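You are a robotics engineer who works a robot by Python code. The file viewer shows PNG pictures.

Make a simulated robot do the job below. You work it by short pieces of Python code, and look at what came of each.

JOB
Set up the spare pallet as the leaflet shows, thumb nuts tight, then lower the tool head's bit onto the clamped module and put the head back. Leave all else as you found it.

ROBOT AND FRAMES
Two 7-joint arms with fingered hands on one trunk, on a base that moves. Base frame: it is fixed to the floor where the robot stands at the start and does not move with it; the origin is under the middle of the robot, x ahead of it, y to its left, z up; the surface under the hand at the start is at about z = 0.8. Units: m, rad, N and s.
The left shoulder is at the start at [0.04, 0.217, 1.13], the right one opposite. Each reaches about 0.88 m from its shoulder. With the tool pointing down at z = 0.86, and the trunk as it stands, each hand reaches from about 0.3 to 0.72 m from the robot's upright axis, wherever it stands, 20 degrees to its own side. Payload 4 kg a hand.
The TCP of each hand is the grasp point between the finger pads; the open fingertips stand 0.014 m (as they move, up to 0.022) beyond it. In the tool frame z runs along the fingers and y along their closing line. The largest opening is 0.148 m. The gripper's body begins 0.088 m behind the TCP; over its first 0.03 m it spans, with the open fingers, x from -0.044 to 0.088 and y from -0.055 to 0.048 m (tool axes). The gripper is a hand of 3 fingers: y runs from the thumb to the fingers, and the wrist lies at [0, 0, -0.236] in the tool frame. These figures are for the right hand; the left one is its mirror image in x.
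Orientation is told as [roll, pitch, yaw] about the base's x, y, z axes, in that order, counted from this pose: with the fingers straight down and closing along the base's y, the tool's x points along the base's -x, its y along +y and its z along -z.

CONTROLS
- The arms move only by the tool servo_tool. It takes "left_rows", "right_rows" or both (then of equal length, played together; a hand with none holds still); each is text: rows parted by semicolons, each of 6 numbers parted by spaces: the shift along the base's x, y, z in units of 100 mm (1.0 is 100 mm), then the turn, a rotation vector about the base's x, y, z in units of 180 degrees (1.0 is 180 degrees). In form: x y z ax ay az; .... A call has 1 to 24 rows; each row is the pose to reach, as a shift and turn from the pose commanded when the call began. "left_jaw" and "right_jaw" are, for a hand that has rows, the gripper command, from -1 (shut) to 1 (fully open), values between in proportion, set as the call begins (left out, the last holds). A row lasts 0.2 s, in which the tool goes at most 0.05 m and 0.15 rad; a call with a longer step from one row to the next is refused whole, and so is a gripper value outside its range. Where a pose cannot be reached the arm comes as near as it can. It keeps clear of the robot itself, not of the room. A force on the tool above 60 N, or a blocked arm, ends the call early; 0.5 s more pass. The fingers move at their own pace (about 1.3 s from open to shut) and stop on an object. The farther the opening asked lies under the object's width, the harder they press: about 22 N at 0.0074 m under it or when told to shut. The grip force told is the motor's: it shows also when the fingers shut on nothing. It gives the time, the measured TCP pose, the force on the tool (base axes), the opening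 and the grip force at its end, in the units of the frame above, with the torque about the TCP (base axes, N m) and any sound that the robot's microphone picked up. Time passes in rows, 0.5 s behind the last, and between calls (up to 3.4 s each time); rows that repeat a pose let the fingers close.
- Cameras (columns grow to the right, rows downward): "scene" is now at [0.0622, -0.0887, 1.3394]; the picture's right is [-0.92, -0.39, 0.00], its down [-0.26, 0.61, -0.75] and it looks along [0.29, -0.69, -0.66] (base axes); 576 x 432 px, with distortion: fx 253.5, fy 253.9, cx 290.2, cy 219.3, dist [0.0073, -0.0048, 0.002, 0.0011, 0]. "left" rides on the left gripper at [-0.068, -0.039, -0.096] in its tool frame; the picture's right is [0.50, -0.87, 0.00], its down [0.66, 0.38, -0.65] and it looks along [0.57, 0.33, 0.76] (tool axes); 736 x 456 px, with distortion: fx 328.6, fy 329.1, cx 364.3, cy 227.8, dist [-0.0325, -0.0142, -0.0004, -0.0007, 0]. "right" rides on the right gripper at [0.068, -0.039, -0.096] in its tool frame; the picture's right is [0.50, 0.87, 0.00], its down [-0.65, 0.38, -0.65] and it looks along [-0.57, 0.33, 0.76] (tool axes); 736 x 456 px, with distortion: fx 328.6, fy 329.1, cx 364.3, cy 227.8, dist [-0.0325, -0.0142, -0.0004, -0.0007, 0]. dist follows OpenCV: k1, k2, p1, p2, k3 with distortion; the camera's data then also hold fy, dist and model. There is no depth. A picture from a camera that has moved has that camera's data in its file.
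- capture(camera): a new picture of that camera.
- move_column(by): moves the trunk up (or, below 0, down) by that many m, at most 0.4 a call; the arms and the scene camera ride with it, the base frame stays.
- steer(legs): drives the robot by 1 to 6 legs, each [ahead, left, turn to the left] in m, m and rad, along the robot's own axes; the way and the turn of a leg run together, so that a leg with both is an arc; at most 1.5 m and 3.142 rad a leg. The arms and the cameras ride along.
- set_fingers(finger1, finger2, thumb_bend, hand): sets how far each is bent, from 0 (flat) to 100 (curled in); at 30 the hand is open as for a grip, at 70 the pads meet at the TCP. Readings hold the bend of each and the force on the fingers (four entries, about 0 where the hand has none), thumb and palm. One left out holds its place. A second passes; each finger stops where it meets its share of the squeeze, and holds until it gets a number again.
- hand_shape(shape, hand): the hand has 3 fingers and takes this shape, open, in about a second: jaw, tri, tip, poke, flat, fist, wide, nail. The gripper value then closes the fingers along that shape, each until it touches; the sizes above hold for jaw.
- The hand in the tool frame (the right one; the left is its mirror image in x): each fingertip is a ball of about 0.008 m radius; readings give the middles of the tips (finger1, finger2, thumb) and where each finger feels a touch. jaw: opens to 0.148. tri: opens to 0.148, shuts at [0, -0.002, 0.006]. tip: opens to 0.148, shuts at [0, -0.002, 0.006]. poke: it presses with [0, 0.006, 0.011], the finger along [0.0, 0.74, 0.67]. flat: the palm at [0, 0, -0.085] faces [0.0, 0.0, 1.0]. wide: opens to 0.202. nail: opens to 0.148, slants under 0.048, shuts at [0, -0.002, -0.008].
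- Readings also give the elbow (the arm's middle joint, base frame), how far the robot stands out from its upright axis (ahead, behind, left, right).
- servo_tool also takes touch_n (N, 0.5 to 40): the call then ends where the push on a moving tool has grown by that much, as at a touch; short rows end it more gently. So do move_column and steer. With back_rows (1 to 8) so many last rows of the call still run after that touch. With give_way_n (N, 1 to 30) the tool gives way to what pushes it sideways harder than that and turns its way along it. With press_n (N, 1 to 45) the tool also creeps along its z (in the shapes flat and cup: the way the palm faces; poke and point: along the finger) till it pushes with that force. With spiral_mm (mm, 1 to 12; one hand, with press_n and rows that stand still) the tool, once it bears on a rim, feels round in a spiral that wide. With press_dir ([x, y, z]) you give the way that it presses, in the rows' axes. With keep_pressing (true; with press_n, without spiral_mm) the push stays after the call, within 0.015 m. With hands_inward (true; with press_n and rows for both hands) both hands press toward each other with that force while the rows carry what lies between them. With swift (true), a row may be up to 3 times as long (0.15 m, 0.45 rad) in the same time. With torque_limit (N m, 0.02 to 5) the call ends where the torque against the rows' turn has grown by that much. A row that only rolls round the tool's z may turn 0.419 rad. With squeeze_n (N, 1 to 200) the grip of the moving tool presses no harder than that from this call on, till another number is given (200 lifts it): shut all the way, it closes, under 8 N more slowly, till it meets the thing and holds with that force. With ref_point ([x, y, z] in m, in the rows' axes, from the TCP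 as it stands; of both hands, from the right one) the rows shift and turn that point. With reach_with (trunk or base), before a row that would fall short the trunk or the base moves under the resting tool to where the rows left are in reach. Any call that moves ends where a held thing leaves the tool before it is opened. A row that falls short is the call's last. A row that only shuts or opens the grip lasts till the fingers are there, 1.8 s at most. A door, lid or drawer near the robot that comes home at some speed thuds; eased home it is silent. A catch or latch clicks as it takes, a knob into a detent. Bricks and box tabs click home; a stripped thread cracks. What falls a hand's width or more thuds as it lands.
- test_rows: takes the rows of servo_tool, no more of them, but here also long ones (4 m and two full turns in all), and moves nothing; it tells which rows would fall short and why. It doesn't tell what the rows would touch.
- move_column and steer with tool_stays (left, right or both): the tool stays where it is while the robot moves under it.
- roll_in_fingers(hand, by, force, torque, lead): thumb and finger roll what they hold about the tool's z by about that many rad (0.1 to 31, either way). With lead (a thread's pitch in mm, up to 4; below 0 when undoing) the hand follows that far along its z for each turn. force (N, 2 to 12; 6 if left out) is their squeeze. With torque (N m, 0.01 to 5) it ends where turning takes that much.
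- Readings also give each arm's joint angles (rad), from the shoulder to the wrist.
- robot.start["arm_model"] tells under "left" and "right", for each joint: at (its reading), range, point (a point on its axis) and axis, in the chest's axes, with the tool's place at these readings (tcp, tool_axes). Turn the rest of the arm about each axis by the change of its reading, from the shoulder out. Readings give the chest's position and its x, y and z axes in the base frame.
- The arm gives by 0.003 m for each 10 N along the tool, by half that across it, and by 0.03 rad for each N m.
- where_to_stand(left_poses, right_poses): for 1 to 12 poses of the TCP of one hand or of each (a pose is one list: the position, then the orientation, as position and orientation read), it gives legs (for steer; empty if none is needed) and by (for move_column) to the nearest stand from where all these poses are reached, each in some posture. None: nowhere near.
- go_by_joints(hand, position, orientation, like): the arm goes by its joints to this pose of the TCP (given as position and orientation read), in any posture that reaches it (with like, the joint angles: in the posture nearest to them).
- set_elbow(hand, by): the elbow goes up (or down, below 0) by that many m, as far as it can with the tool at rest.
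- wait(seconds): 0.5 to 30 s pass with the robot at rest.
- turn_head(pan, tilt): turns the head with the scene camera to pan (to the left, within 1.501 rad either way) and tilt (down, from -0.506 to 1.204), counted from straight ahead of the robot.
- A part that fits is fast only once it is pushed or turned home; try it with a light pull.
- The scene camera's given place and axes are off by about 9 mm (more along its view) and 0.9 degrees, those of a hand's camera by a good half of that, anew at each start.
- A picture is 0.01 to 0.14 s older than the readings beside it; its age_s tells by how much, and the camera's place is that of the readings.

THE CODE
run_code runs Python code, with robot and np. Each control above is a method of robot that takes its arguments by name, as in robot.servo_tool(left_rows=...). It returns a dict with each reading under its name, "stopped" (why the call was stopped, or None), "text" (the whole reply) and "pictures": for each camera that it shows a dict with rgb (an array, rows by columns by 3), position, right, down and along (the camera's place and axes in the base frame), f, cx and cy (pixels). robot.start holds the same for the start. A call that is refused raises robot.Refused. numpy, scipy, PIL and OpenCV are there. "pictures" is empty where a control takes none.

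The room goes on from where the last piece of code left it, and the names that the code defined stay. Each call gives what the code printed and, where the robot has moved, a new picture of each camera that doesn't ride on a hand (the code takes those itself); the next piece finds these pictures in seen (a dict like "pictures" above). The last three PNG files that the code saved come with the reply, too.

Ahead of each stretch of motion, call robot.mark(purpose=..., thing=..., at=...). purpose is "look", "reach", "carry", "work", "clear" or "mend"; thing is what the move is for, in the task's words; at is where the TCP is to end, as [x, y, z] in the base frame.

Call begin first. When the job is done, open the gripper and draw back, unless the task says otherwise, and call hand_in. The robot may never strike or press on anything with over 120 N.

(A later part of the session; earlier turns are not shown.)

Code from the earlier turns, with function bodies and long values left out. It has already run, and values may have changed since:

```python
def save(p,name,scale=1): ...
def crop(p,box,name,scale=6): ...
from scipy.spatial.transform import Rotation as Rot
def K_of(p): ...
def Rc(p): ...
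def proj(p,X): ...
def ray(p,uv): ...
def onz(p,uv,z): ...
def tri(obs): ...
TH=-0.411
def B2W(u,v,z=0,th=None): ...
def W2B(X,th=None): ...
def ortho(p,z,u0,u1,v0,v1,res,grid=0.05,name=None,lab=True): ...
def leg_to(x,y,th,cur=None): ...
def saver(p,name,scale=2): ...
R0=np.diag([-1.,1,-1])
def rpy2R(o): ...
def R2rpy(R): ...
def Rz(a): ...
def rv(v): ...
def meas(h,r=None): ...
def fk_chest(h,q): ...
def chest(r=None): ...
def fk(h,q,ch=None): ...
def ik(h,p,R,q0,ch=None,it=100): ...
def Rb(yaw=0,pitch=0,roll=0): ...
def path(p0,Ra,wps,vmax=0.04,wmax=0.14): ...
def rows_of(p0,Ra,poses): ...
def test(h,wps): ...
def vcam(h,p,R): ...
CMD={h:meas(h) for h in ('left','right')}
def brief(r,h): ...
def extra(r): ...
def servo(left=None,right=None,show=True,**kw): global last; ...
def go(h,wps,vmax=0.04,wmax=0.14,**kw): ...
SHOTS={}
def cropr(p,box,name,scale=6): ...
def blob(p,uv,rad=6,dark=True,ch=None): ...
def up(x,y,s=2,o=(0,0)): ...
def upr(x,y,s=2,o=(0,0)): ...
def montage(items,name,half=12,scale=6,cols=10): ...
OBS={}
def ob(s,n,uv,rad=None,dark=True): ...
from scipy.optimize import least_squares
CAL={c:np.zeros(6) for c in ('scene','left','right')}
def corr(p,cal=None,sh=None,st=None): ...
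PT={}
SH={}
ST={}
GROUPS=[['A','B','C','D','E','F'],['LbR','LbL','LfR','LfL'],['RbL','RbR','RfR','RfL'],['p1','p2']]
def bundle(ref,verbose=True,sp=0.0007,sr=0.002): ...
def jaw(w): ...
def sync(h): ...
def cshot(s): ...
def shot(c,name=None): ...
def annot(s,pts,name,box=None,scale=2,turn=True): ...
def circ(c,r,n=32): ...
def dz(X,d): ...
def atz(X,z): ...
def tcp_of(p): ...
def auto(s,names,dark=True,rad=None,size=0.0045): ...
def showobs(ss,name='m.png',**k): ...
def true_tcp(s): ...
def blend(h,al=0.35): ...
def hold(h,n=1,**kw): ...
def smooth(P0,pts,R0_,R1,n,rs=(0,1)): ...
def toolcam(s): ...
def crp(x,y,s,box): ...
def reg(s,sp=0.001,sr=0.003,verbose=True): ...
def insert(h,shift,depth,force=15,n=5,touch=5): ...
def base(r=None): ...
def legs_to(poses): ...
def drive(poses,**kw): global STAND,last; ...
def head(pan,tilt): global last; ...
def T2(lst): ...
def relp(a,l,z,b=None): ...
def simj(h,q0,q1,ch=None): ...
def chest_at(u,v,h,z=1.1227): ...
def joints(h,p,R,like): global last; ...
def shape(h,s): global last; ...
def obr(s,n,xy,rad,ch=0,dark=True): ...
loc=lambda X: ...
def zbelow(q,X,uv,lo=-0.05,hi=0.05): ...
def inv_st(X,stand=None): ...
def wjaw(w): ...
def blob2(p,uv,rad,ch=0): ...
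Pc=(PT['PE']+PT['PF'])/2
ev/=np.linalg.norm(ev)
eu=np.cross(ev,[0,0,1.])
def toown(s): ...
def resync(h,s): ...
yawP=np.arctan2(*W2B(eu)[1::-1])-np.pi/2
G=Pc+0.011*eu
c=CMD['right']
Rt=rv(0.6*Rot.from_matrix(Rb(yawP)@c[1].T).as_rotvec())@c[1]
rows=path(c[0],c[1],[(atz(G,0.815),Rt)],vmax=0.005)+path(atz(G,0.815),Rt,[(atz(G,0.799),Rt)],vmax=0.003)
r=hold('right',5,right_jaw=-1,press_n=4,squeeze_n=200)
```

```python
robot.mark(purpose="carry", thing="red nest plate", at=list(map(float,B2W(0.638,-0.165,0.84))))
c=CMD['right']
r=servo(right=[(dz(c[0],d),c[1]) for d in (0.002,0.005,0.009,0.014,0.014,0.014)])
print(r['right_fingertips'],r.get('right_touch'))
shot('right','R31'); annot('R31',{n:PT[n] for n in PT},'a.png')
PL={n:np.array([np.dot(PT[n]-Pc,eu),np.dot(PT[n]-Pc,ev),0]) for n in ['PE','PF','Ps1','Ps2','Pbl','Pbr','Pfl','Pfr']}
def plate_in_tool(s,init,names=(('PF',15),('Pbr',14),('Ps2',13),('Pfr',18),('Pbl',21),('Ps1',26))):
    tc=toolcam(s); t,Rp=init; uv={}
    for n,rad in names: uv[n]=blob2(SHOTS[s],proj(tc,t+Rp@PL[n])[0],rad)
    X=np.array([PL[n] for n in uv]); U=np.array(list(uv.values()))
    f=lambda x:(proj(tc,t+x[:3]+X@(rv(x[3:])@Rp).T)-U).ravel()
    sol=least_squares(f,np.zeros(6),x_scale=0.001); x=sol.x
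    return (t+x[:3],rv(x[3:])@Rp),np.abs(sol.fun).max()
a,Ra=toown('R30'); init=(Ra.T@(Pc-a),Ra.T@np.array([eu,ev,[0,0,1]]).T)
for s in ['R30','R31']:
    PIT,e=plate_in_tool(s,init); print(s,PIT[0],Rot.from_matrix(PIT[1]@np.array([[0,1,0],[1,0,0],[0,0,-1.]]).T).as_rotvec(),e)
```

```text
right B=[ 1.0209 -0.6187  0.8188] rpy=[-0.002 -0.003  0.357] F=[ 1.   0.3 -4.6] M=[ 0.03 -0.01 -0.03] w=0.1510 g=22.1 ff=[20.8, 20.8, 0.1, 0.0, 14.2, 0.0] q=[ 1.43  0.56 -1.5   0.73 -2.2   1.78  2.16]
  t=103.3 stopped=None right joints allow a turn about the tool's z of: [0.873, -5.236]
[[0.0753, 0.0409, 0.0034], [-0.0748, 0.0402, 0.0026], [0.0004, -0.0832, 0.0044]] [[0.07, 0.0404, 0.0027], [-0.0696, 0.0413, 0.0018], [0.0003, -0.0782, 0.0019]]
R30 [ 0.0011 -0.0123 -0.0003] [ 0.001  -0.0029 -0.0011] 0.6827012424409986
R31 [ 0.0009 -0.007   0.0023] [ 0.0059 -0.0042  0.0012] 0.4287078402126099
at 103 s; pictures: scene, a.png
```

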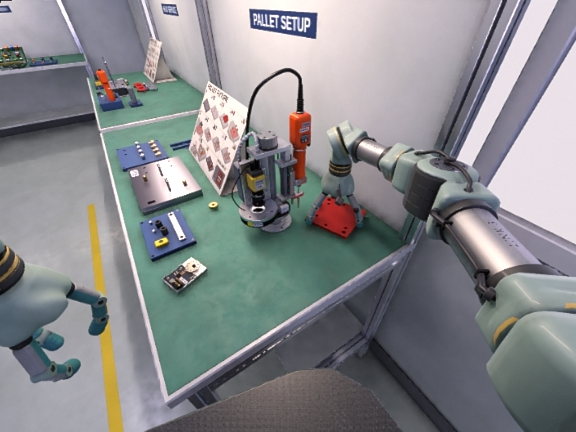

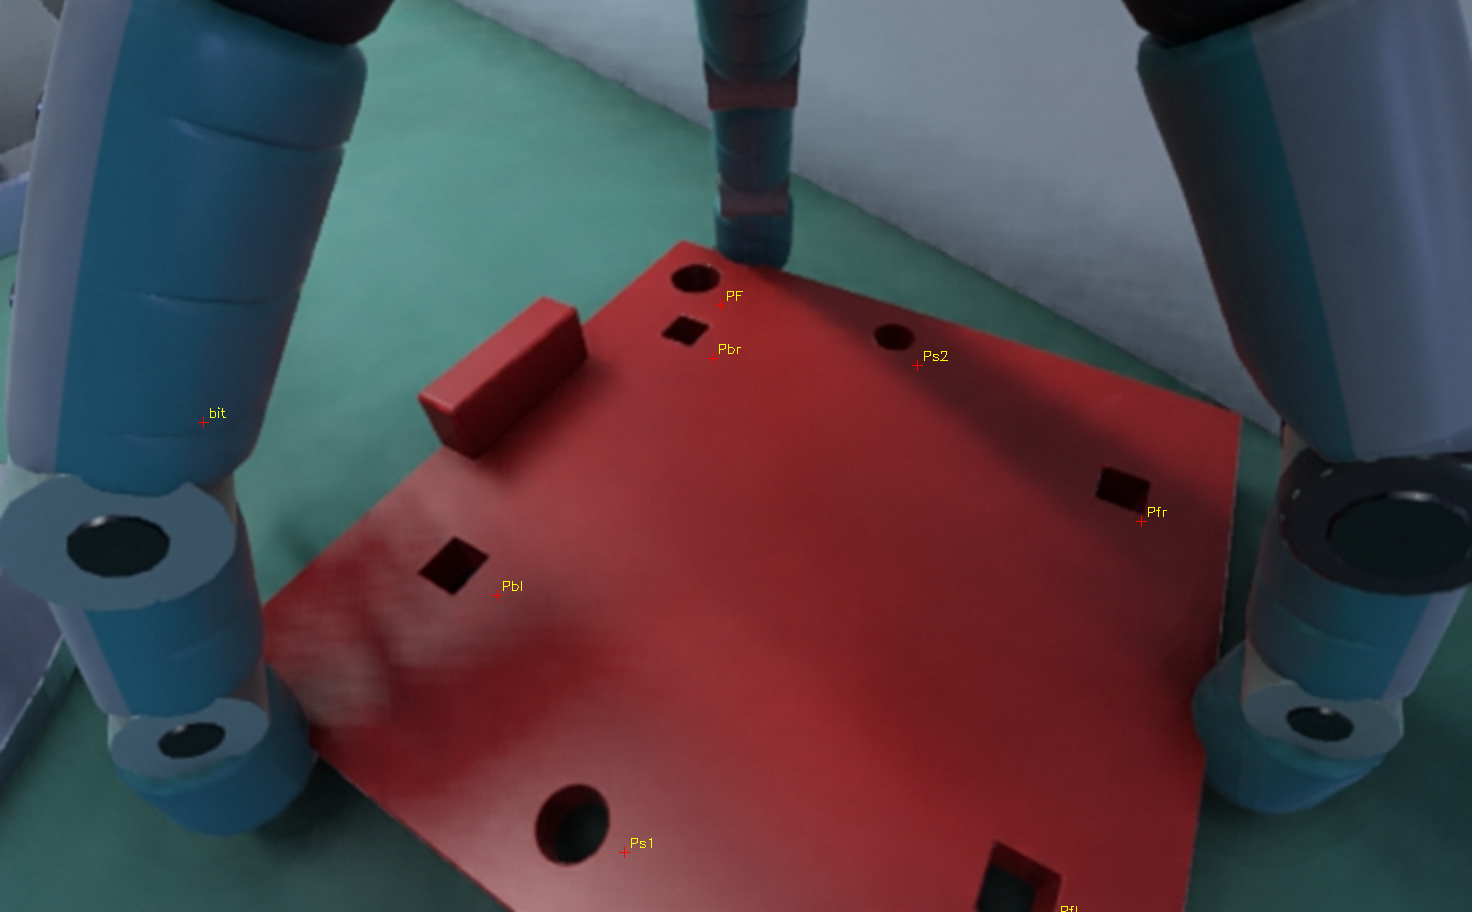

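```python
def pit(s):
    global PIT
    PIT,e=plate_in_tool(s,PIT); print(s,PIT[0],Rot.from_matrix(PIT[1]@np.array([[0,1,0],[1,0,0],[0,0,-1.]]).T).as_rotvec(),round(e,2))
shot('right','R32'); pit('R32')
last=robot.wait(seconds=1.5); print(brief(last,'right'),last['right_fingertips'],last['right_touch'],last['right_bend'])
shot('right','R33'); pit('R33')
annot('R33',{},'a.png')
```

```text
R32 [ 0.0009 -0.007   0.0022] [ 0.0066 -0.0024  0.0005] 0.37
right B=[ 1.0209 -0.6187  0.8189] rpy=[-0.002 -0.002  0.357] F=[-0.2 -1.  -5.9] M=[ 0.05  0.02 -0.01] w=0.1507 g=21.6 ff=[23.1, 23.2, 0.0, 0.0, 12.5, 0.0] q=[ 1.43  0.56 -1.5   0.73 -2.2   1.78  2.16] [[0.0747, 0.0412, 0.0038], [-0.0754, 0.0417, 0.0027], [0.0004, -0.0832, 0.0044]] [[0.0703, 0.0432, 0.0023], [-0.0702, 0.0426, 0.0016], [-0.0001, -0.0781, 0.0015]] [27.0, 27.0, 31.0]
R33 [ 0.0009 -0.0066  0.0021] [ 0.0076 -0.0026  0.0003] 0.26
at 105 s; pictures: scene, a.png
```

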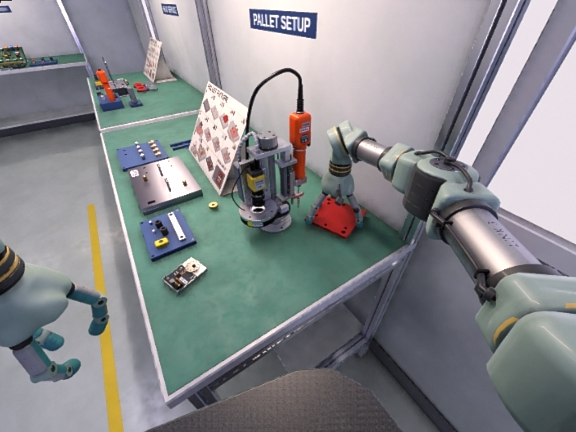

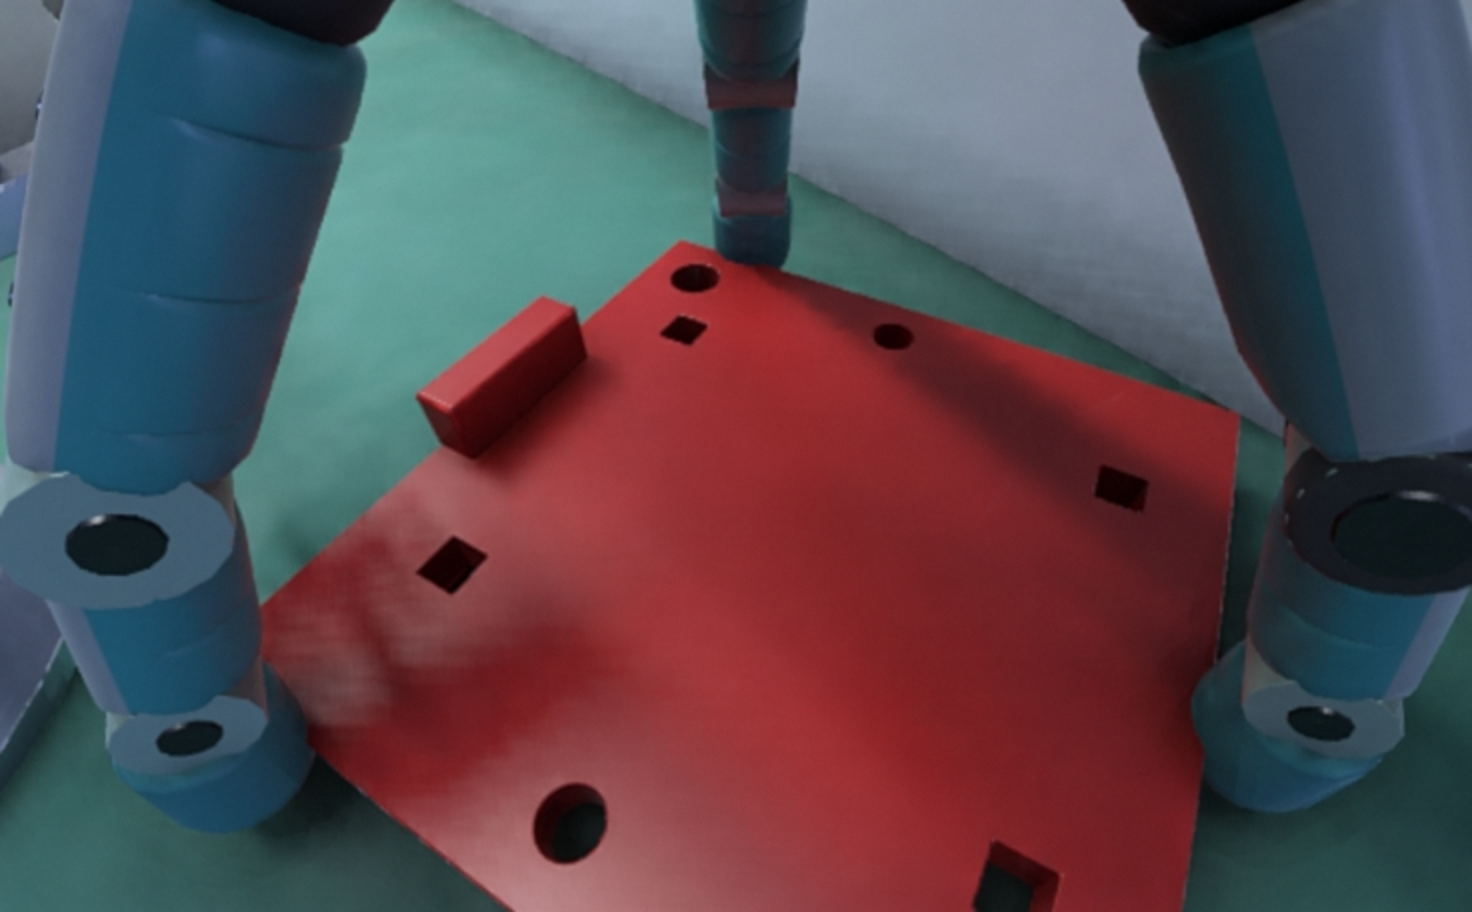

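```python
sync('right'); c=CMD['right']
rows=smooth(c[0],[B2W(1.005,-0.66,0.826),B2W(0.94,-0.725,0.83),B2W(0.80,-0.745,0.832)],c[1],c[1],12)
print(test('right',rows[-1:]))
r=servo(right=rows); print(r['right_fingertips'],r['right_touch'],r['right_bend'])
shot('right','R34'); pit('R34')
annot('R34',{},'a.png')
```

```text
every row is in reach
right fingertips at the last pose, as now bent (base frame): [[0.363, -0.957, 0.829], [0.512, -0.966, 0.83], [0.43, -1.086, 0.829]]
right B=[ 0.8008 -0.7476  0.833 ] rpy=[-0.002  0.002  0.353] F=[ 0.4 -0.4 -4.3] M=[0.01 0.   0.  ] w=0.1508 g=22.0 ff=[24.8, 24.9, 0.1, 0.1, 5.8, 0.0] q=[ 1.29  0.7  -1.36  1.89 -2.45  2.05  3.03]
  t=108.6 stopped=None right joints allow a turn about the tool's z of: [0.175, -6.283]
[[0.0747, 0.0412, 0.0038], [-0.0754, 0.0417, 0.0027], [0.0002, -0.0846, 0.004]] [[0.0702, 0.0421, 0.0032], [-0.0697, 0.0412, 0.0031], [-0.0007, -0.0782, 0.002]] [27.0, 27.0, 22.0]
R34 [ 0.0008 -0.0066  0.0028] [ 0.0089 -0.0075  0.0024] 0.97
at 109 s; pictures: scene, a.png
```

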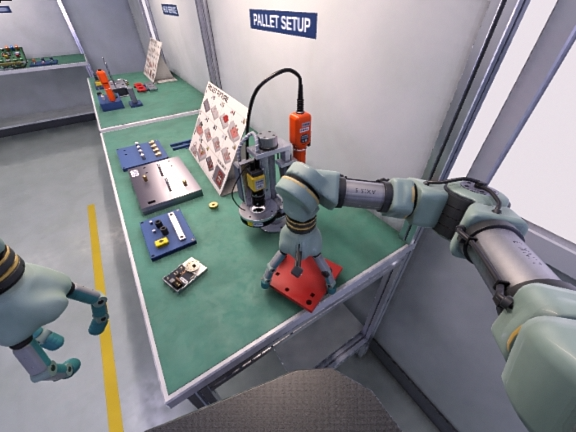

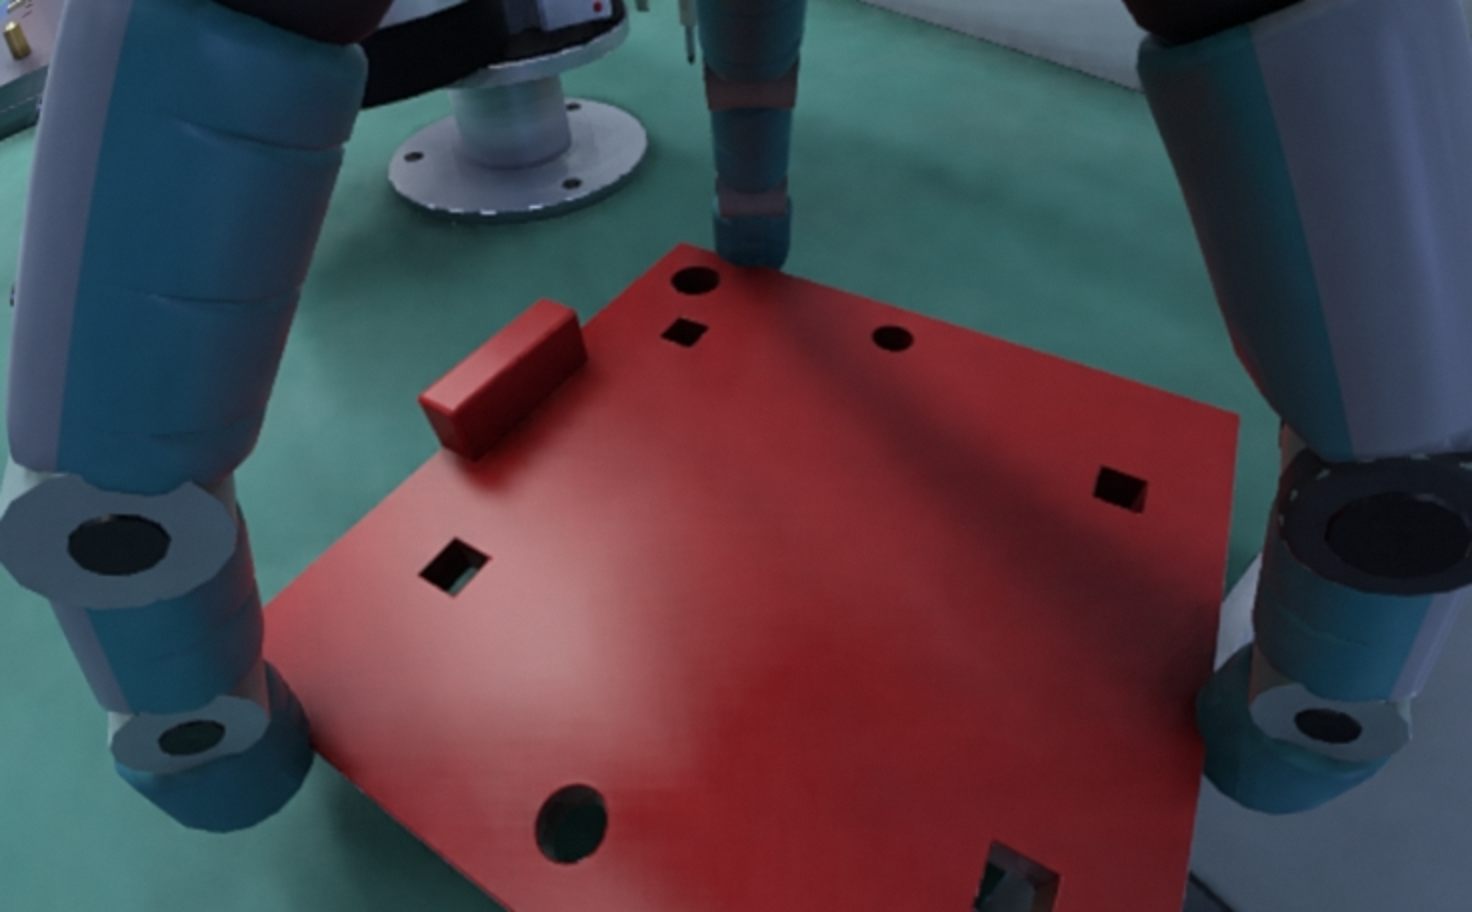

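```python
last=robot.wait(seconds=2); print(brief(last,'right'),last['right_fingertips'],last['right_touch'],last['right_bend'])
shot('right','R35'); pit('R35')
for s in ['R31','R32','R33','R34','R35']:
    tc=toolcam(s); print(s,[np.round(blob2(SHOTS[s],proj(tc,PIT[0]+PIT[1]@PL[n])[0],rad),1).tolist() for n,rad in (('PF',15),('Ps2',13),('Pfr',18),('Pbl',21),('Ps1',26))])
```

```text
right B=[ 0.8008 -0.7476  0.833 ] rpy=[-0.002  0.002  0.353] F=[-0.8 -0.4 -5.1] M=[ 0.02 -0.   -0.02] w=0.1507 g=22.1 ff=[24.8, 25.2, 0.0, 0.1, 5.8, 0.0] q=[ 1.29  0.7  -1.36  1.89 -2.45  2.05  3.03] [[0.0747, 0.0412, 0.0038], [-0.0755, 0.0423, 0.0041], [0.0002, -0.0846, 0.004]] [[0.0698, 0.0426, 0.0034], [-0.0697, 0.0418, 0.0028], [0.0002, -0.0781, 0.0018]] [27.0, 27.0, 22.0]
R35 [ 0.0009 -0.0067  0.0028] [ 0.0093 -0.0048  0.0013] 0.6
R31 [[387.4, 316.1], [288.4, 286.9], [173.9, 210.4], [508.6, 172.5], [449.2, 43.2]]
R32 [[387.4, 316.1], [288.4, 286.9], [173.9, 210.4], [508.6, 172.5], [449.2, 43.2]]
R33 [[387.9, 316.2], [289.0, 287.2], [174.7, 211.0], [509.4, 172.8], [450.3, 43.7]]
R34 [[386.4, 316.0], [289.4, 286.2], [175.2, 210.6], [508.4, 172.0], [449.7, 43.3]]
R35 [[387.0, 315.4], [289.3, 286.0], [175.3, 210.4], [508.5, 171.8], [449.7, 43.0]]
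at 111 s; pictures: scene
```

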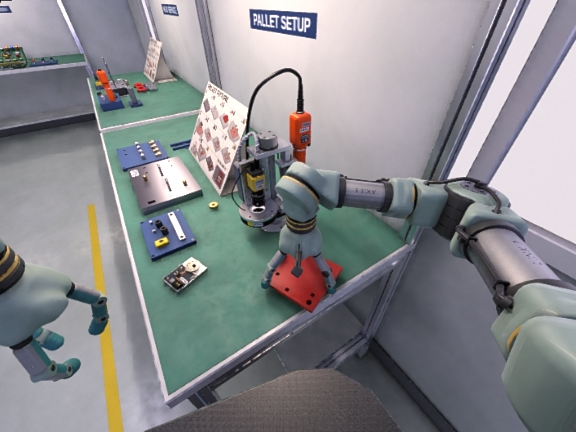

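```python
c=CMD['right']; b=base()
tot=np.radians(270)-yawP+b[2]-0.35
N=26; rows=[]
P1=relp(0.44,-0.10,0.92)
for s in np.linspace(0,1,N+1)[1:]:
    e=0.6*s+0.4*(3*s*s-2*s**3); e2=min(1,s*1.6); e2=3*e2**2-2*e2**3
    pos=c[0]+(P1-c[0])*np.array([e2,e2,e])
    rows.append((pos,Rz(tot*e)@c[1]))
print(np.degrees(tot),W2B(P1),test('right',rows[1::2]))
try:
    r=servo(right=rows)
    print(r['right_fingertips'],r['right_touch'],r['right_bend'])
    shot('right','R36'); pit('R36'); annot('R36',{},'a.png')
except robot.Refused as e: print('refused',e)
```

```text
305.7817253024064 [ 0.7145 -0.756   0.92  ] every row is in reach
right fingertips at the last pose, as now bent (base frame): [[0.347, -0.891, 0.915], [0.428, -1.017, 0.916], [0.282, -1.022, 0.916]]
refused row 3 steps farther than a row can; nothing moved
at 111 s; pictures: scene
```

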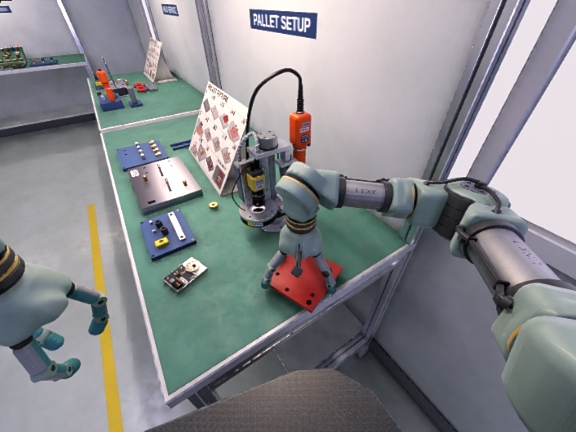

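```python
a1=np.cumsum([0.06,0.11,0.14,0.14,0.14,0.14,0.14])
st_=np.array([0.2,0.25]+[0.3]*12+[0.25,0.17,0.08]); st_=st_*(tot-a1[-1])/st_.sum()
rows=[]
for i,a in enumerate(a1):
    s=(i+1)/7; e=3*s*s-2*s**3; rows.append((c[0]+(P1-c[0])*e,Rz(a)@c[1]))
for a in a1[-1]+np.cumsum(st_): rows.append((P1,Rz(a)@c[1]))
print(st_.max(),len(rows))
r=servo(right=rows)
print(r['right_fingertips'],r['right_touch'],r['right_bend'])
shot('right','R36'); pit('R36'); annot('R36',{},'a.png')
```

```text
0.2945207405904953 24
right B=[ 0.7134 -0.7574  0.9227] rpy=[-0.003 -0.005 -1.753] F=[0.1 0.6 1.2] M=[-0.02  0.01  0.01] w=0.0638 g=0.0 ff=[0.0, 0.1, 0.0, 0.0, 0.0, 0.0] q=[ 1.84  0.51 -1.82  1.97 -1.89  1.64 -0.7 ]
  t=115.1 stopped=stopped in row 21 (right hand): the held thing left the tool; the commanded pose is now the measured one right joints allow a turn about the tool's z of: [4.363, -2.269] | stopped in row 21 (right hand): the held thing left the tool; the commanded pose is now the measured one
Traceback (most recent call last):
  File "code59", line 10, in <module>
    print(r['right_fingertips'],r['right_touch'],r['right_bend'])
                                ~^^^^^^^^^^^^^^^
KeyError: 'right_touch'
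at 115 s; pictures: scene
```

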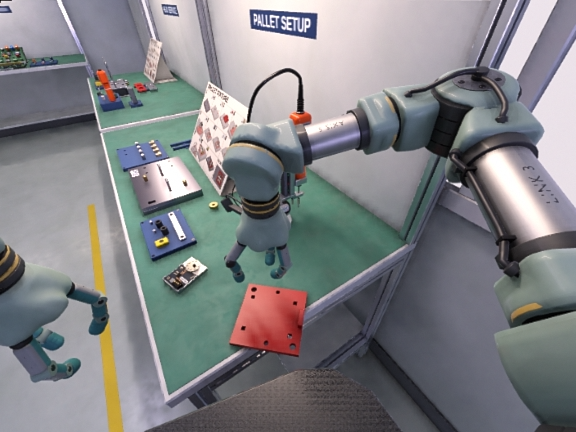

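```python
print(r['text'])
shot('scene','S37'); shot('right','R37')
crop(SHOTS['S37'],(200,240,350,380),'a.png',8); saver(SHOTS['R37'],'r.png')
a=ortho(cshot('S37'),0.808,0.55,0.85,-0.92,-0.62,0.0003,0.05,'c.png')
```

```text
clock: 115.1
left_position: [0.0711, -0.843, 0.9564]
left_orientation: [0.0, -0.004, -2.667]
left_force: [-0.2, -1.1, 0.3]
left_moment: [-0.02, 0.01, 0.02]
left_gripper_width: 0.0398
left_grip_force: 0.0
left_shape: jaw
left_bend: [59.0, 59.0, 59.0]
left_finger forces: [0.1, 0.0, 0.0, 0.0, 0.0, 0.0]
left_fingertips: [[-0.025, 0.013, 0.0066], [0.024, 0.0136, 0.0063], [0.0004, -0.0276, 0.0054]]
left_joint angles: [1.696, 0.846, -1.48, 2.253, -2.077, 2.046, 1.859]
left_elbow: [-0.1888, -0.7416, 1.1624]
right_position: [0.3514, -0.9794, 0.9227]
right_orientation: [-0.003, -0.005, -2.164]
right_force: [0.3, 0.5, 1.2]
right_moment: [-0.01, 0.02, 0.01]
right_gripper_width: 0.0638
right_grip_force: 0.0
right_shape: wide
right_bend: [64.0, 64.0, 41.0]
right_finger forces: [0.0, 0.1, 0.0, 0.0, 0.0, 0.0]
right_fingertips: [[0.0171, 0.0101, 0.005], [-0.0166, 0.0095, 0.0039], [0.0001, -0.0642, 0.0054]]
right_joint angles: [1.84, 0.506, -1.822, 1.969, -1.89, 1.641, -0.703]
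right_elbow: [0.5162, -1.1995, 1.2118]
right joints allow a turn about the tool's z of: [4.363, -2.269]
trunk travel left (down, up): [-0.299, 0.206]
robot x, y, heading: [0.0062, -1.2673, 0.918]
stands out: [0.532, 0.276, 0.537, 0.435]
chest position: [0.007, -1.2622, 1.1289]
chest axes: [[0.6066, 0.795, -0.0045], [-0.795, 0.6066, -0.0005], [0.0023, 0.0039, 1.0]]
head pan, tilt: [-0.353, 0.7]
stopped in row 21 (right hand): the held thing left the tool; the commanded pose is now the measured one
at 118 s; pictures: a.png, r.png, c.png
```

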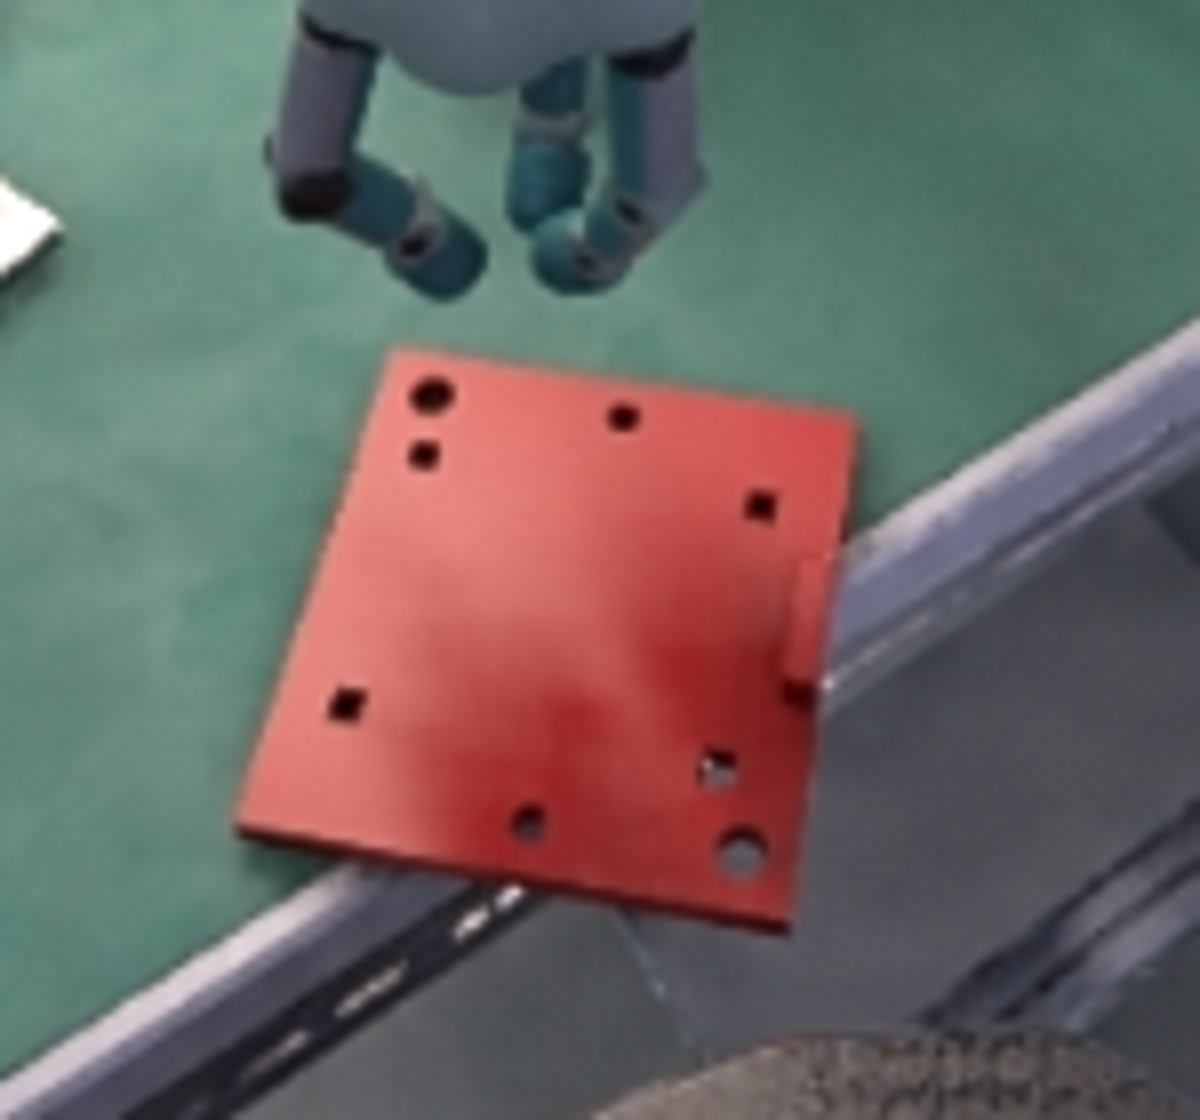

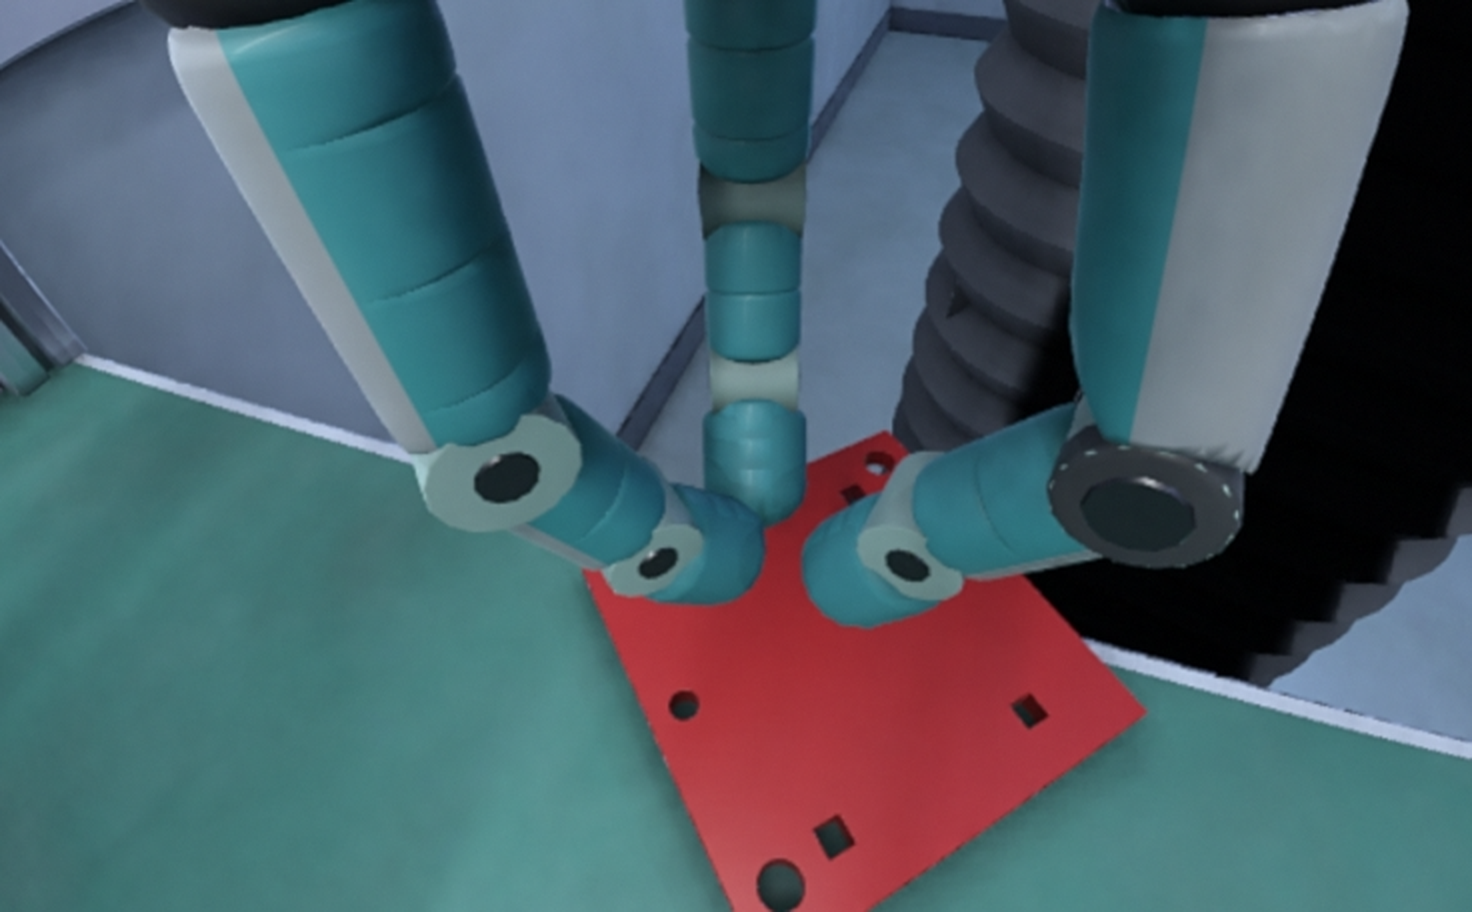

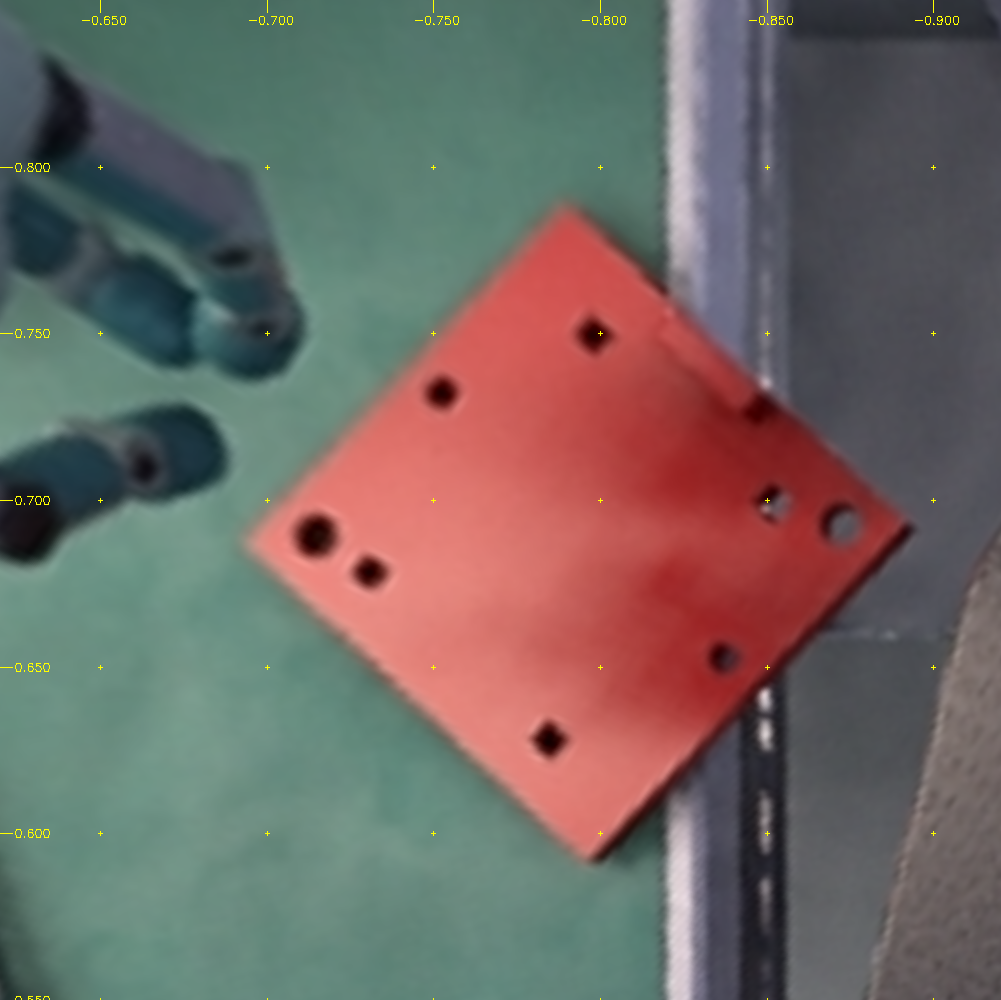

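```python
robot.mark(purpose="mend", thing="red nest plate that slipped onto the bench", at=list(map(float,B2W(0.69,-0.795,0.81))))
sync('right')
r=drive([(0.25,-1.06,0.70)])
c=CMD['right']; y0=Rot.from_matrix(Rz(-TH)@c[1]@R0).as_euler('xyz')[2]%(2*np.pi); print(np.degrees(y0),W2B(c[0]))
tot=np.radians(43)-y0
P1=B2W(0.682,-0.785,0.885)
a1=-np.cumsum([0.1,0.14,0.14,0.14]); n2=int(np.ceil(abs(tot-a1[-1])/0.38))
rows=[(c[0]+(P1-c[0])*(i+1)/4,Rz(a)@c[1]) for i,a in enumerate(a1)]+[(P1,Rz(a)@c[1]) for a in np.linspace(a1[-1],tot,n2+1)[1:]]
r=servo(right=rows,right_jaw=wjaw(0.185))
shot('right','R38'); shot('scene','S38'); saver(SHOTS['R38'],'r.png')
```

```text
base [ 0.2487 -1.0636  0.695 ] None  t 120.3 [0.532, 0.276, 0.538, 0.434]
222.43283338908935 [ 0.6525 -0.8586  0.9236]
right B=[ 0.6814 -0.786   0.8856] rpy=[0.002 0.002 0.75 ] F=[-1.   0.1 -0.9] M=[-0.   -0.02 -0.02] w=0.1827 g=0.1 ff=[0.1, 0.1, 0.0, 0.1, 0.0, 0.0] q=[ 1.53  0.37 -1.53  1.64 -2.24  1.95  2.15]
  t=123.0 stopped=None right joints allow a turn about the tool's z of: [1.222, -5.236]
at 123 s; pictures: scene, r.png
```

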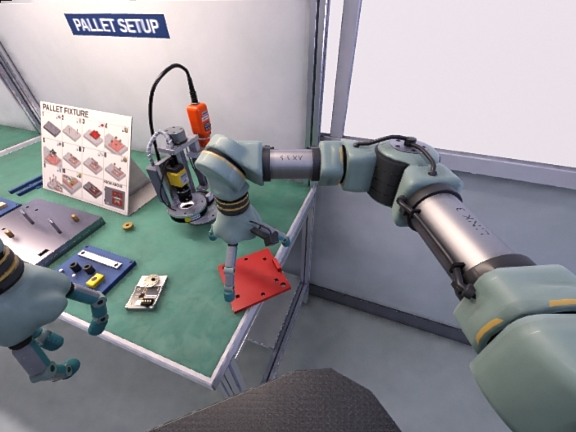

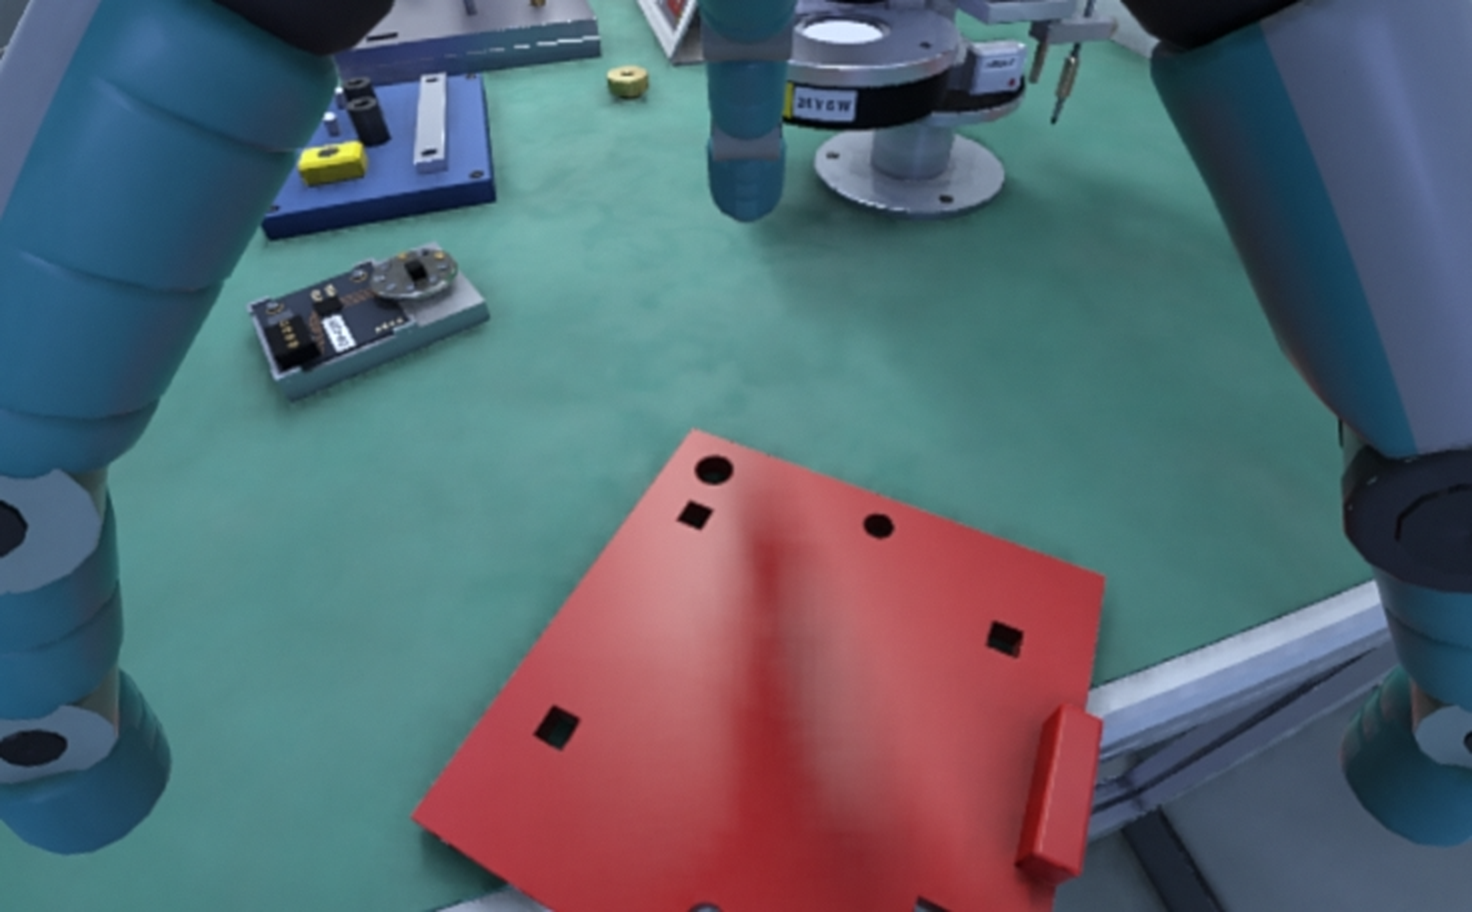

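```python
ob('R38','RbR',upr(476,175)); ob('R38','RfR',upr(273,208)); ob('R38','RbL',upr(471,77)); ob('R38','Tk1',upr(946,199)); ob('R38','bit',upr(1054,122))
ob('R38','Tk2',upr(833,156)); ob('R34','Tk2',upr(414,157)); ob('R34','Tk1',upr(571,184)); ob('R34','bit',upr(690,61)); ob('R34','Tk3',upr(573,106))
GROUPS.append(['Tk1','Tk2','Tk3'])
sol=bundle(1,verbose=False,sp=0.0009); print(ST,CAL['right']*1000,SH['R38']*1000)
q=cshot('R38')
def fit_flat(q,uvs,model,z):
    "yaw and place of a flat thing from pixels of its points at height z"
    W=np.array([onz(q,uv,z) for uv in uvs.values()]); M=np.array([model[n] for n in uvs])
    a=W[:,:2]-W[:,:2].mean(0); m=M[:,:2]-M[:,:2].mean(0)
    th=np.arctan2((m[:,0]*a[:,1]-m[:,1]*a[:,0]).sum(),(m*a).sum()); Rr=Rz(th); t=W.mean(0)-Rr@M.mean(0)
    return t,Rr,np.round((M@Rr.T+t-W)[:,:2]*1000,1),np.sqrt((a**2).sum()/(m**2).sum())
uvs={n:blob2(SHOTS['R38'],upr(*xy),rad) for n,xy,rad in [('PE',(714,470),12),('Pfl',(695,515),12),('Ps1',(879,526),10),('Pbl',(1005,639),13),('Pfr',(557,728),15)]}
Pc,RP,e,sc=fit_flat(q,uvs,PL,0.8085); print(W2B(Pc),np.degrees(np.arctan2(*W2B(RP[:,0])[1::-1])),e,sc)
for xy in [(1092,686),(1100,712),(1375,581),(1380,608),(440,910),(510,885)]: print(xy,W2B(onz(q,upr(*xy),0.8005)))
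cropr(SHOTS['R38'],(500,270,736,456),'a.png',5)
```

```text
{0: array([ 0.0001,  0.    , -0.0017]), 2: array([-0.0003,  0.0011,  0.0003]), 3: array([-0.0011,  0.0016, -0.0001]), 4: array([-0.0021,  0.0012,  0.0006])} [ 1.983   3.6221  4.7219 -3.3827  3.7583  6.4586] [-0.0473  0.0272 -0.0695  0.4096  0.7418  0.1997]
[ 0.6915 -0.793   0.8085] -43.13169816175349 [[ 0.1  0.3]
 [ 0.   0.1]
 [-0.2 -0.1]
 [ 0.  -0.1]
 [ 0.1 -0.1]] 0.9992899137476173
(1092, 686) [ 0.7703 -0.8149  0.8005]
(1100, 712) [ 0.7679 -0.8217  0.8005]
(1375, 581) [ 0.8797 -0.8162  0.8005]
(1380, 608) [ 0.8728 -0.8241  0.8005]
(440, 910) [ 0.5954 -0.8157  0.8005]
(510, 885) [ 0.6116 -0.815   0.8005]
at 123 s; pictures: a.png
```

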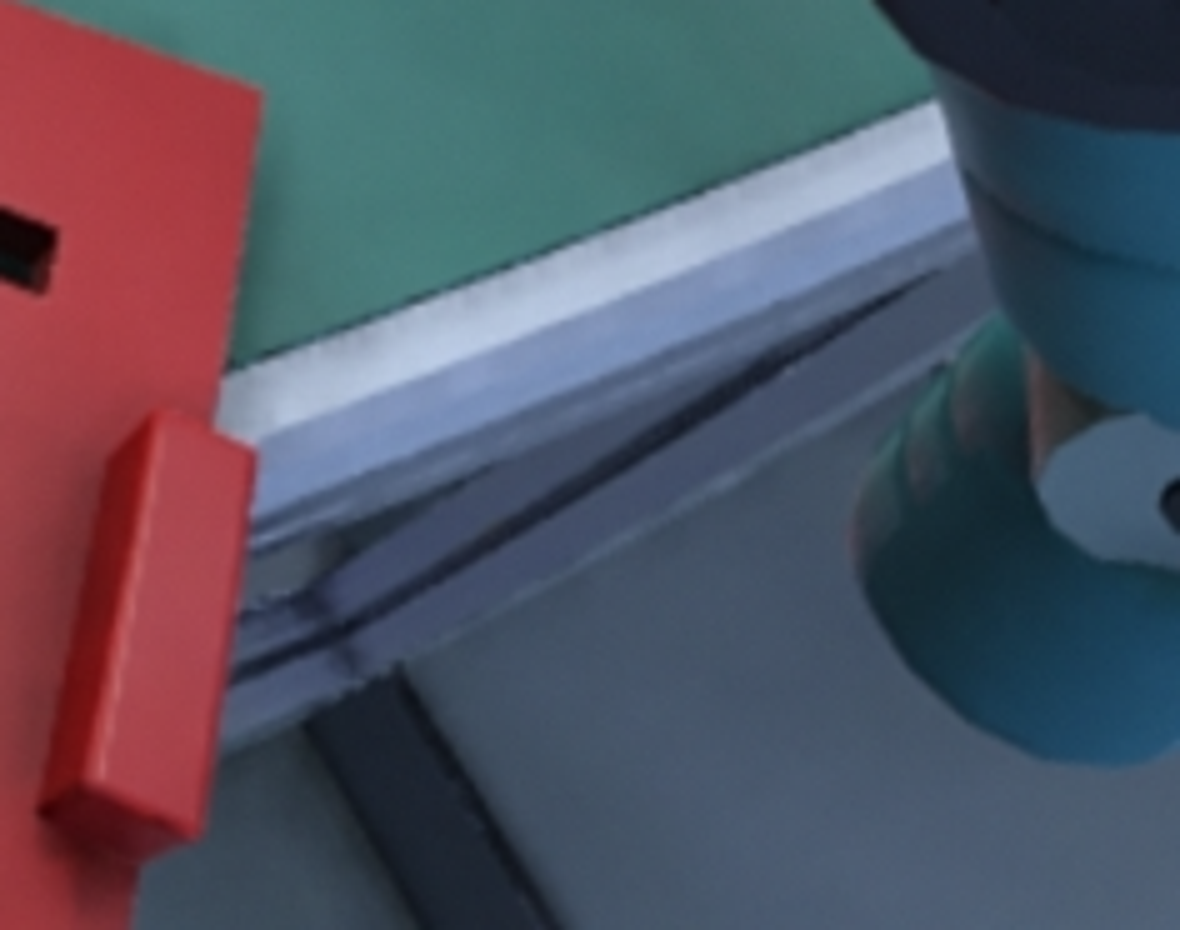

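```python
yawP=np.arctan2(*W2B(RP[:,0])[1::-1])+np.pi/2
G=Pc-0.0115*RP[:,0]
resync('right','R38'); c=CMD['right']
r=go('right',[(atz(G,0.826),Rb(yawP))],vmax=0.02,right_jaw=wjaw(0.174))
shot('right','R39')
# plate in the tool frame, tab on the thumb's side
a,Ra=toown('R39'); NM=(('PE',15),('Pfl',14),('Ps1',13),('Pbl',18),('Pfr',21))
PIT,e=plate_in_tool('R39',(Ra.T@(Pc-a),Ra.T@RP),NM); print(PIT[0],Rot.from_matrix(PIT[1]@np.array([[0,-1,0],[-1,0,0],[0,0,-1.]]).T).as_rotvec(),e)
annot('R39',{n:Pc+RP@PL[n] for n in PL},'a.png')
```

```text
right B=[ 0.6837 -0.7868  0.8252] rpy=[-0.005 -0.001  0.819] F=[ 0.5  1.  -0.6] M=[ 0.   -0.01  0.03] w=0.1739 g=0.0 ff=[0.0, 0.1, 0.1, 0.0, 0.0, 0.1] q=[ 1.44  0.37 -1.57  1.61 -2.29  1.85  2.11]
  t=124.1 stopped=None right joints allow a turn about the tool's z of: [1.222, -5.236]
[ 0.0007 -0.0098  0.0172] [ 0.0311 -0.0364  0.0349] 1.2818065808721713
at 124 s; pictures: scene, a.png
```

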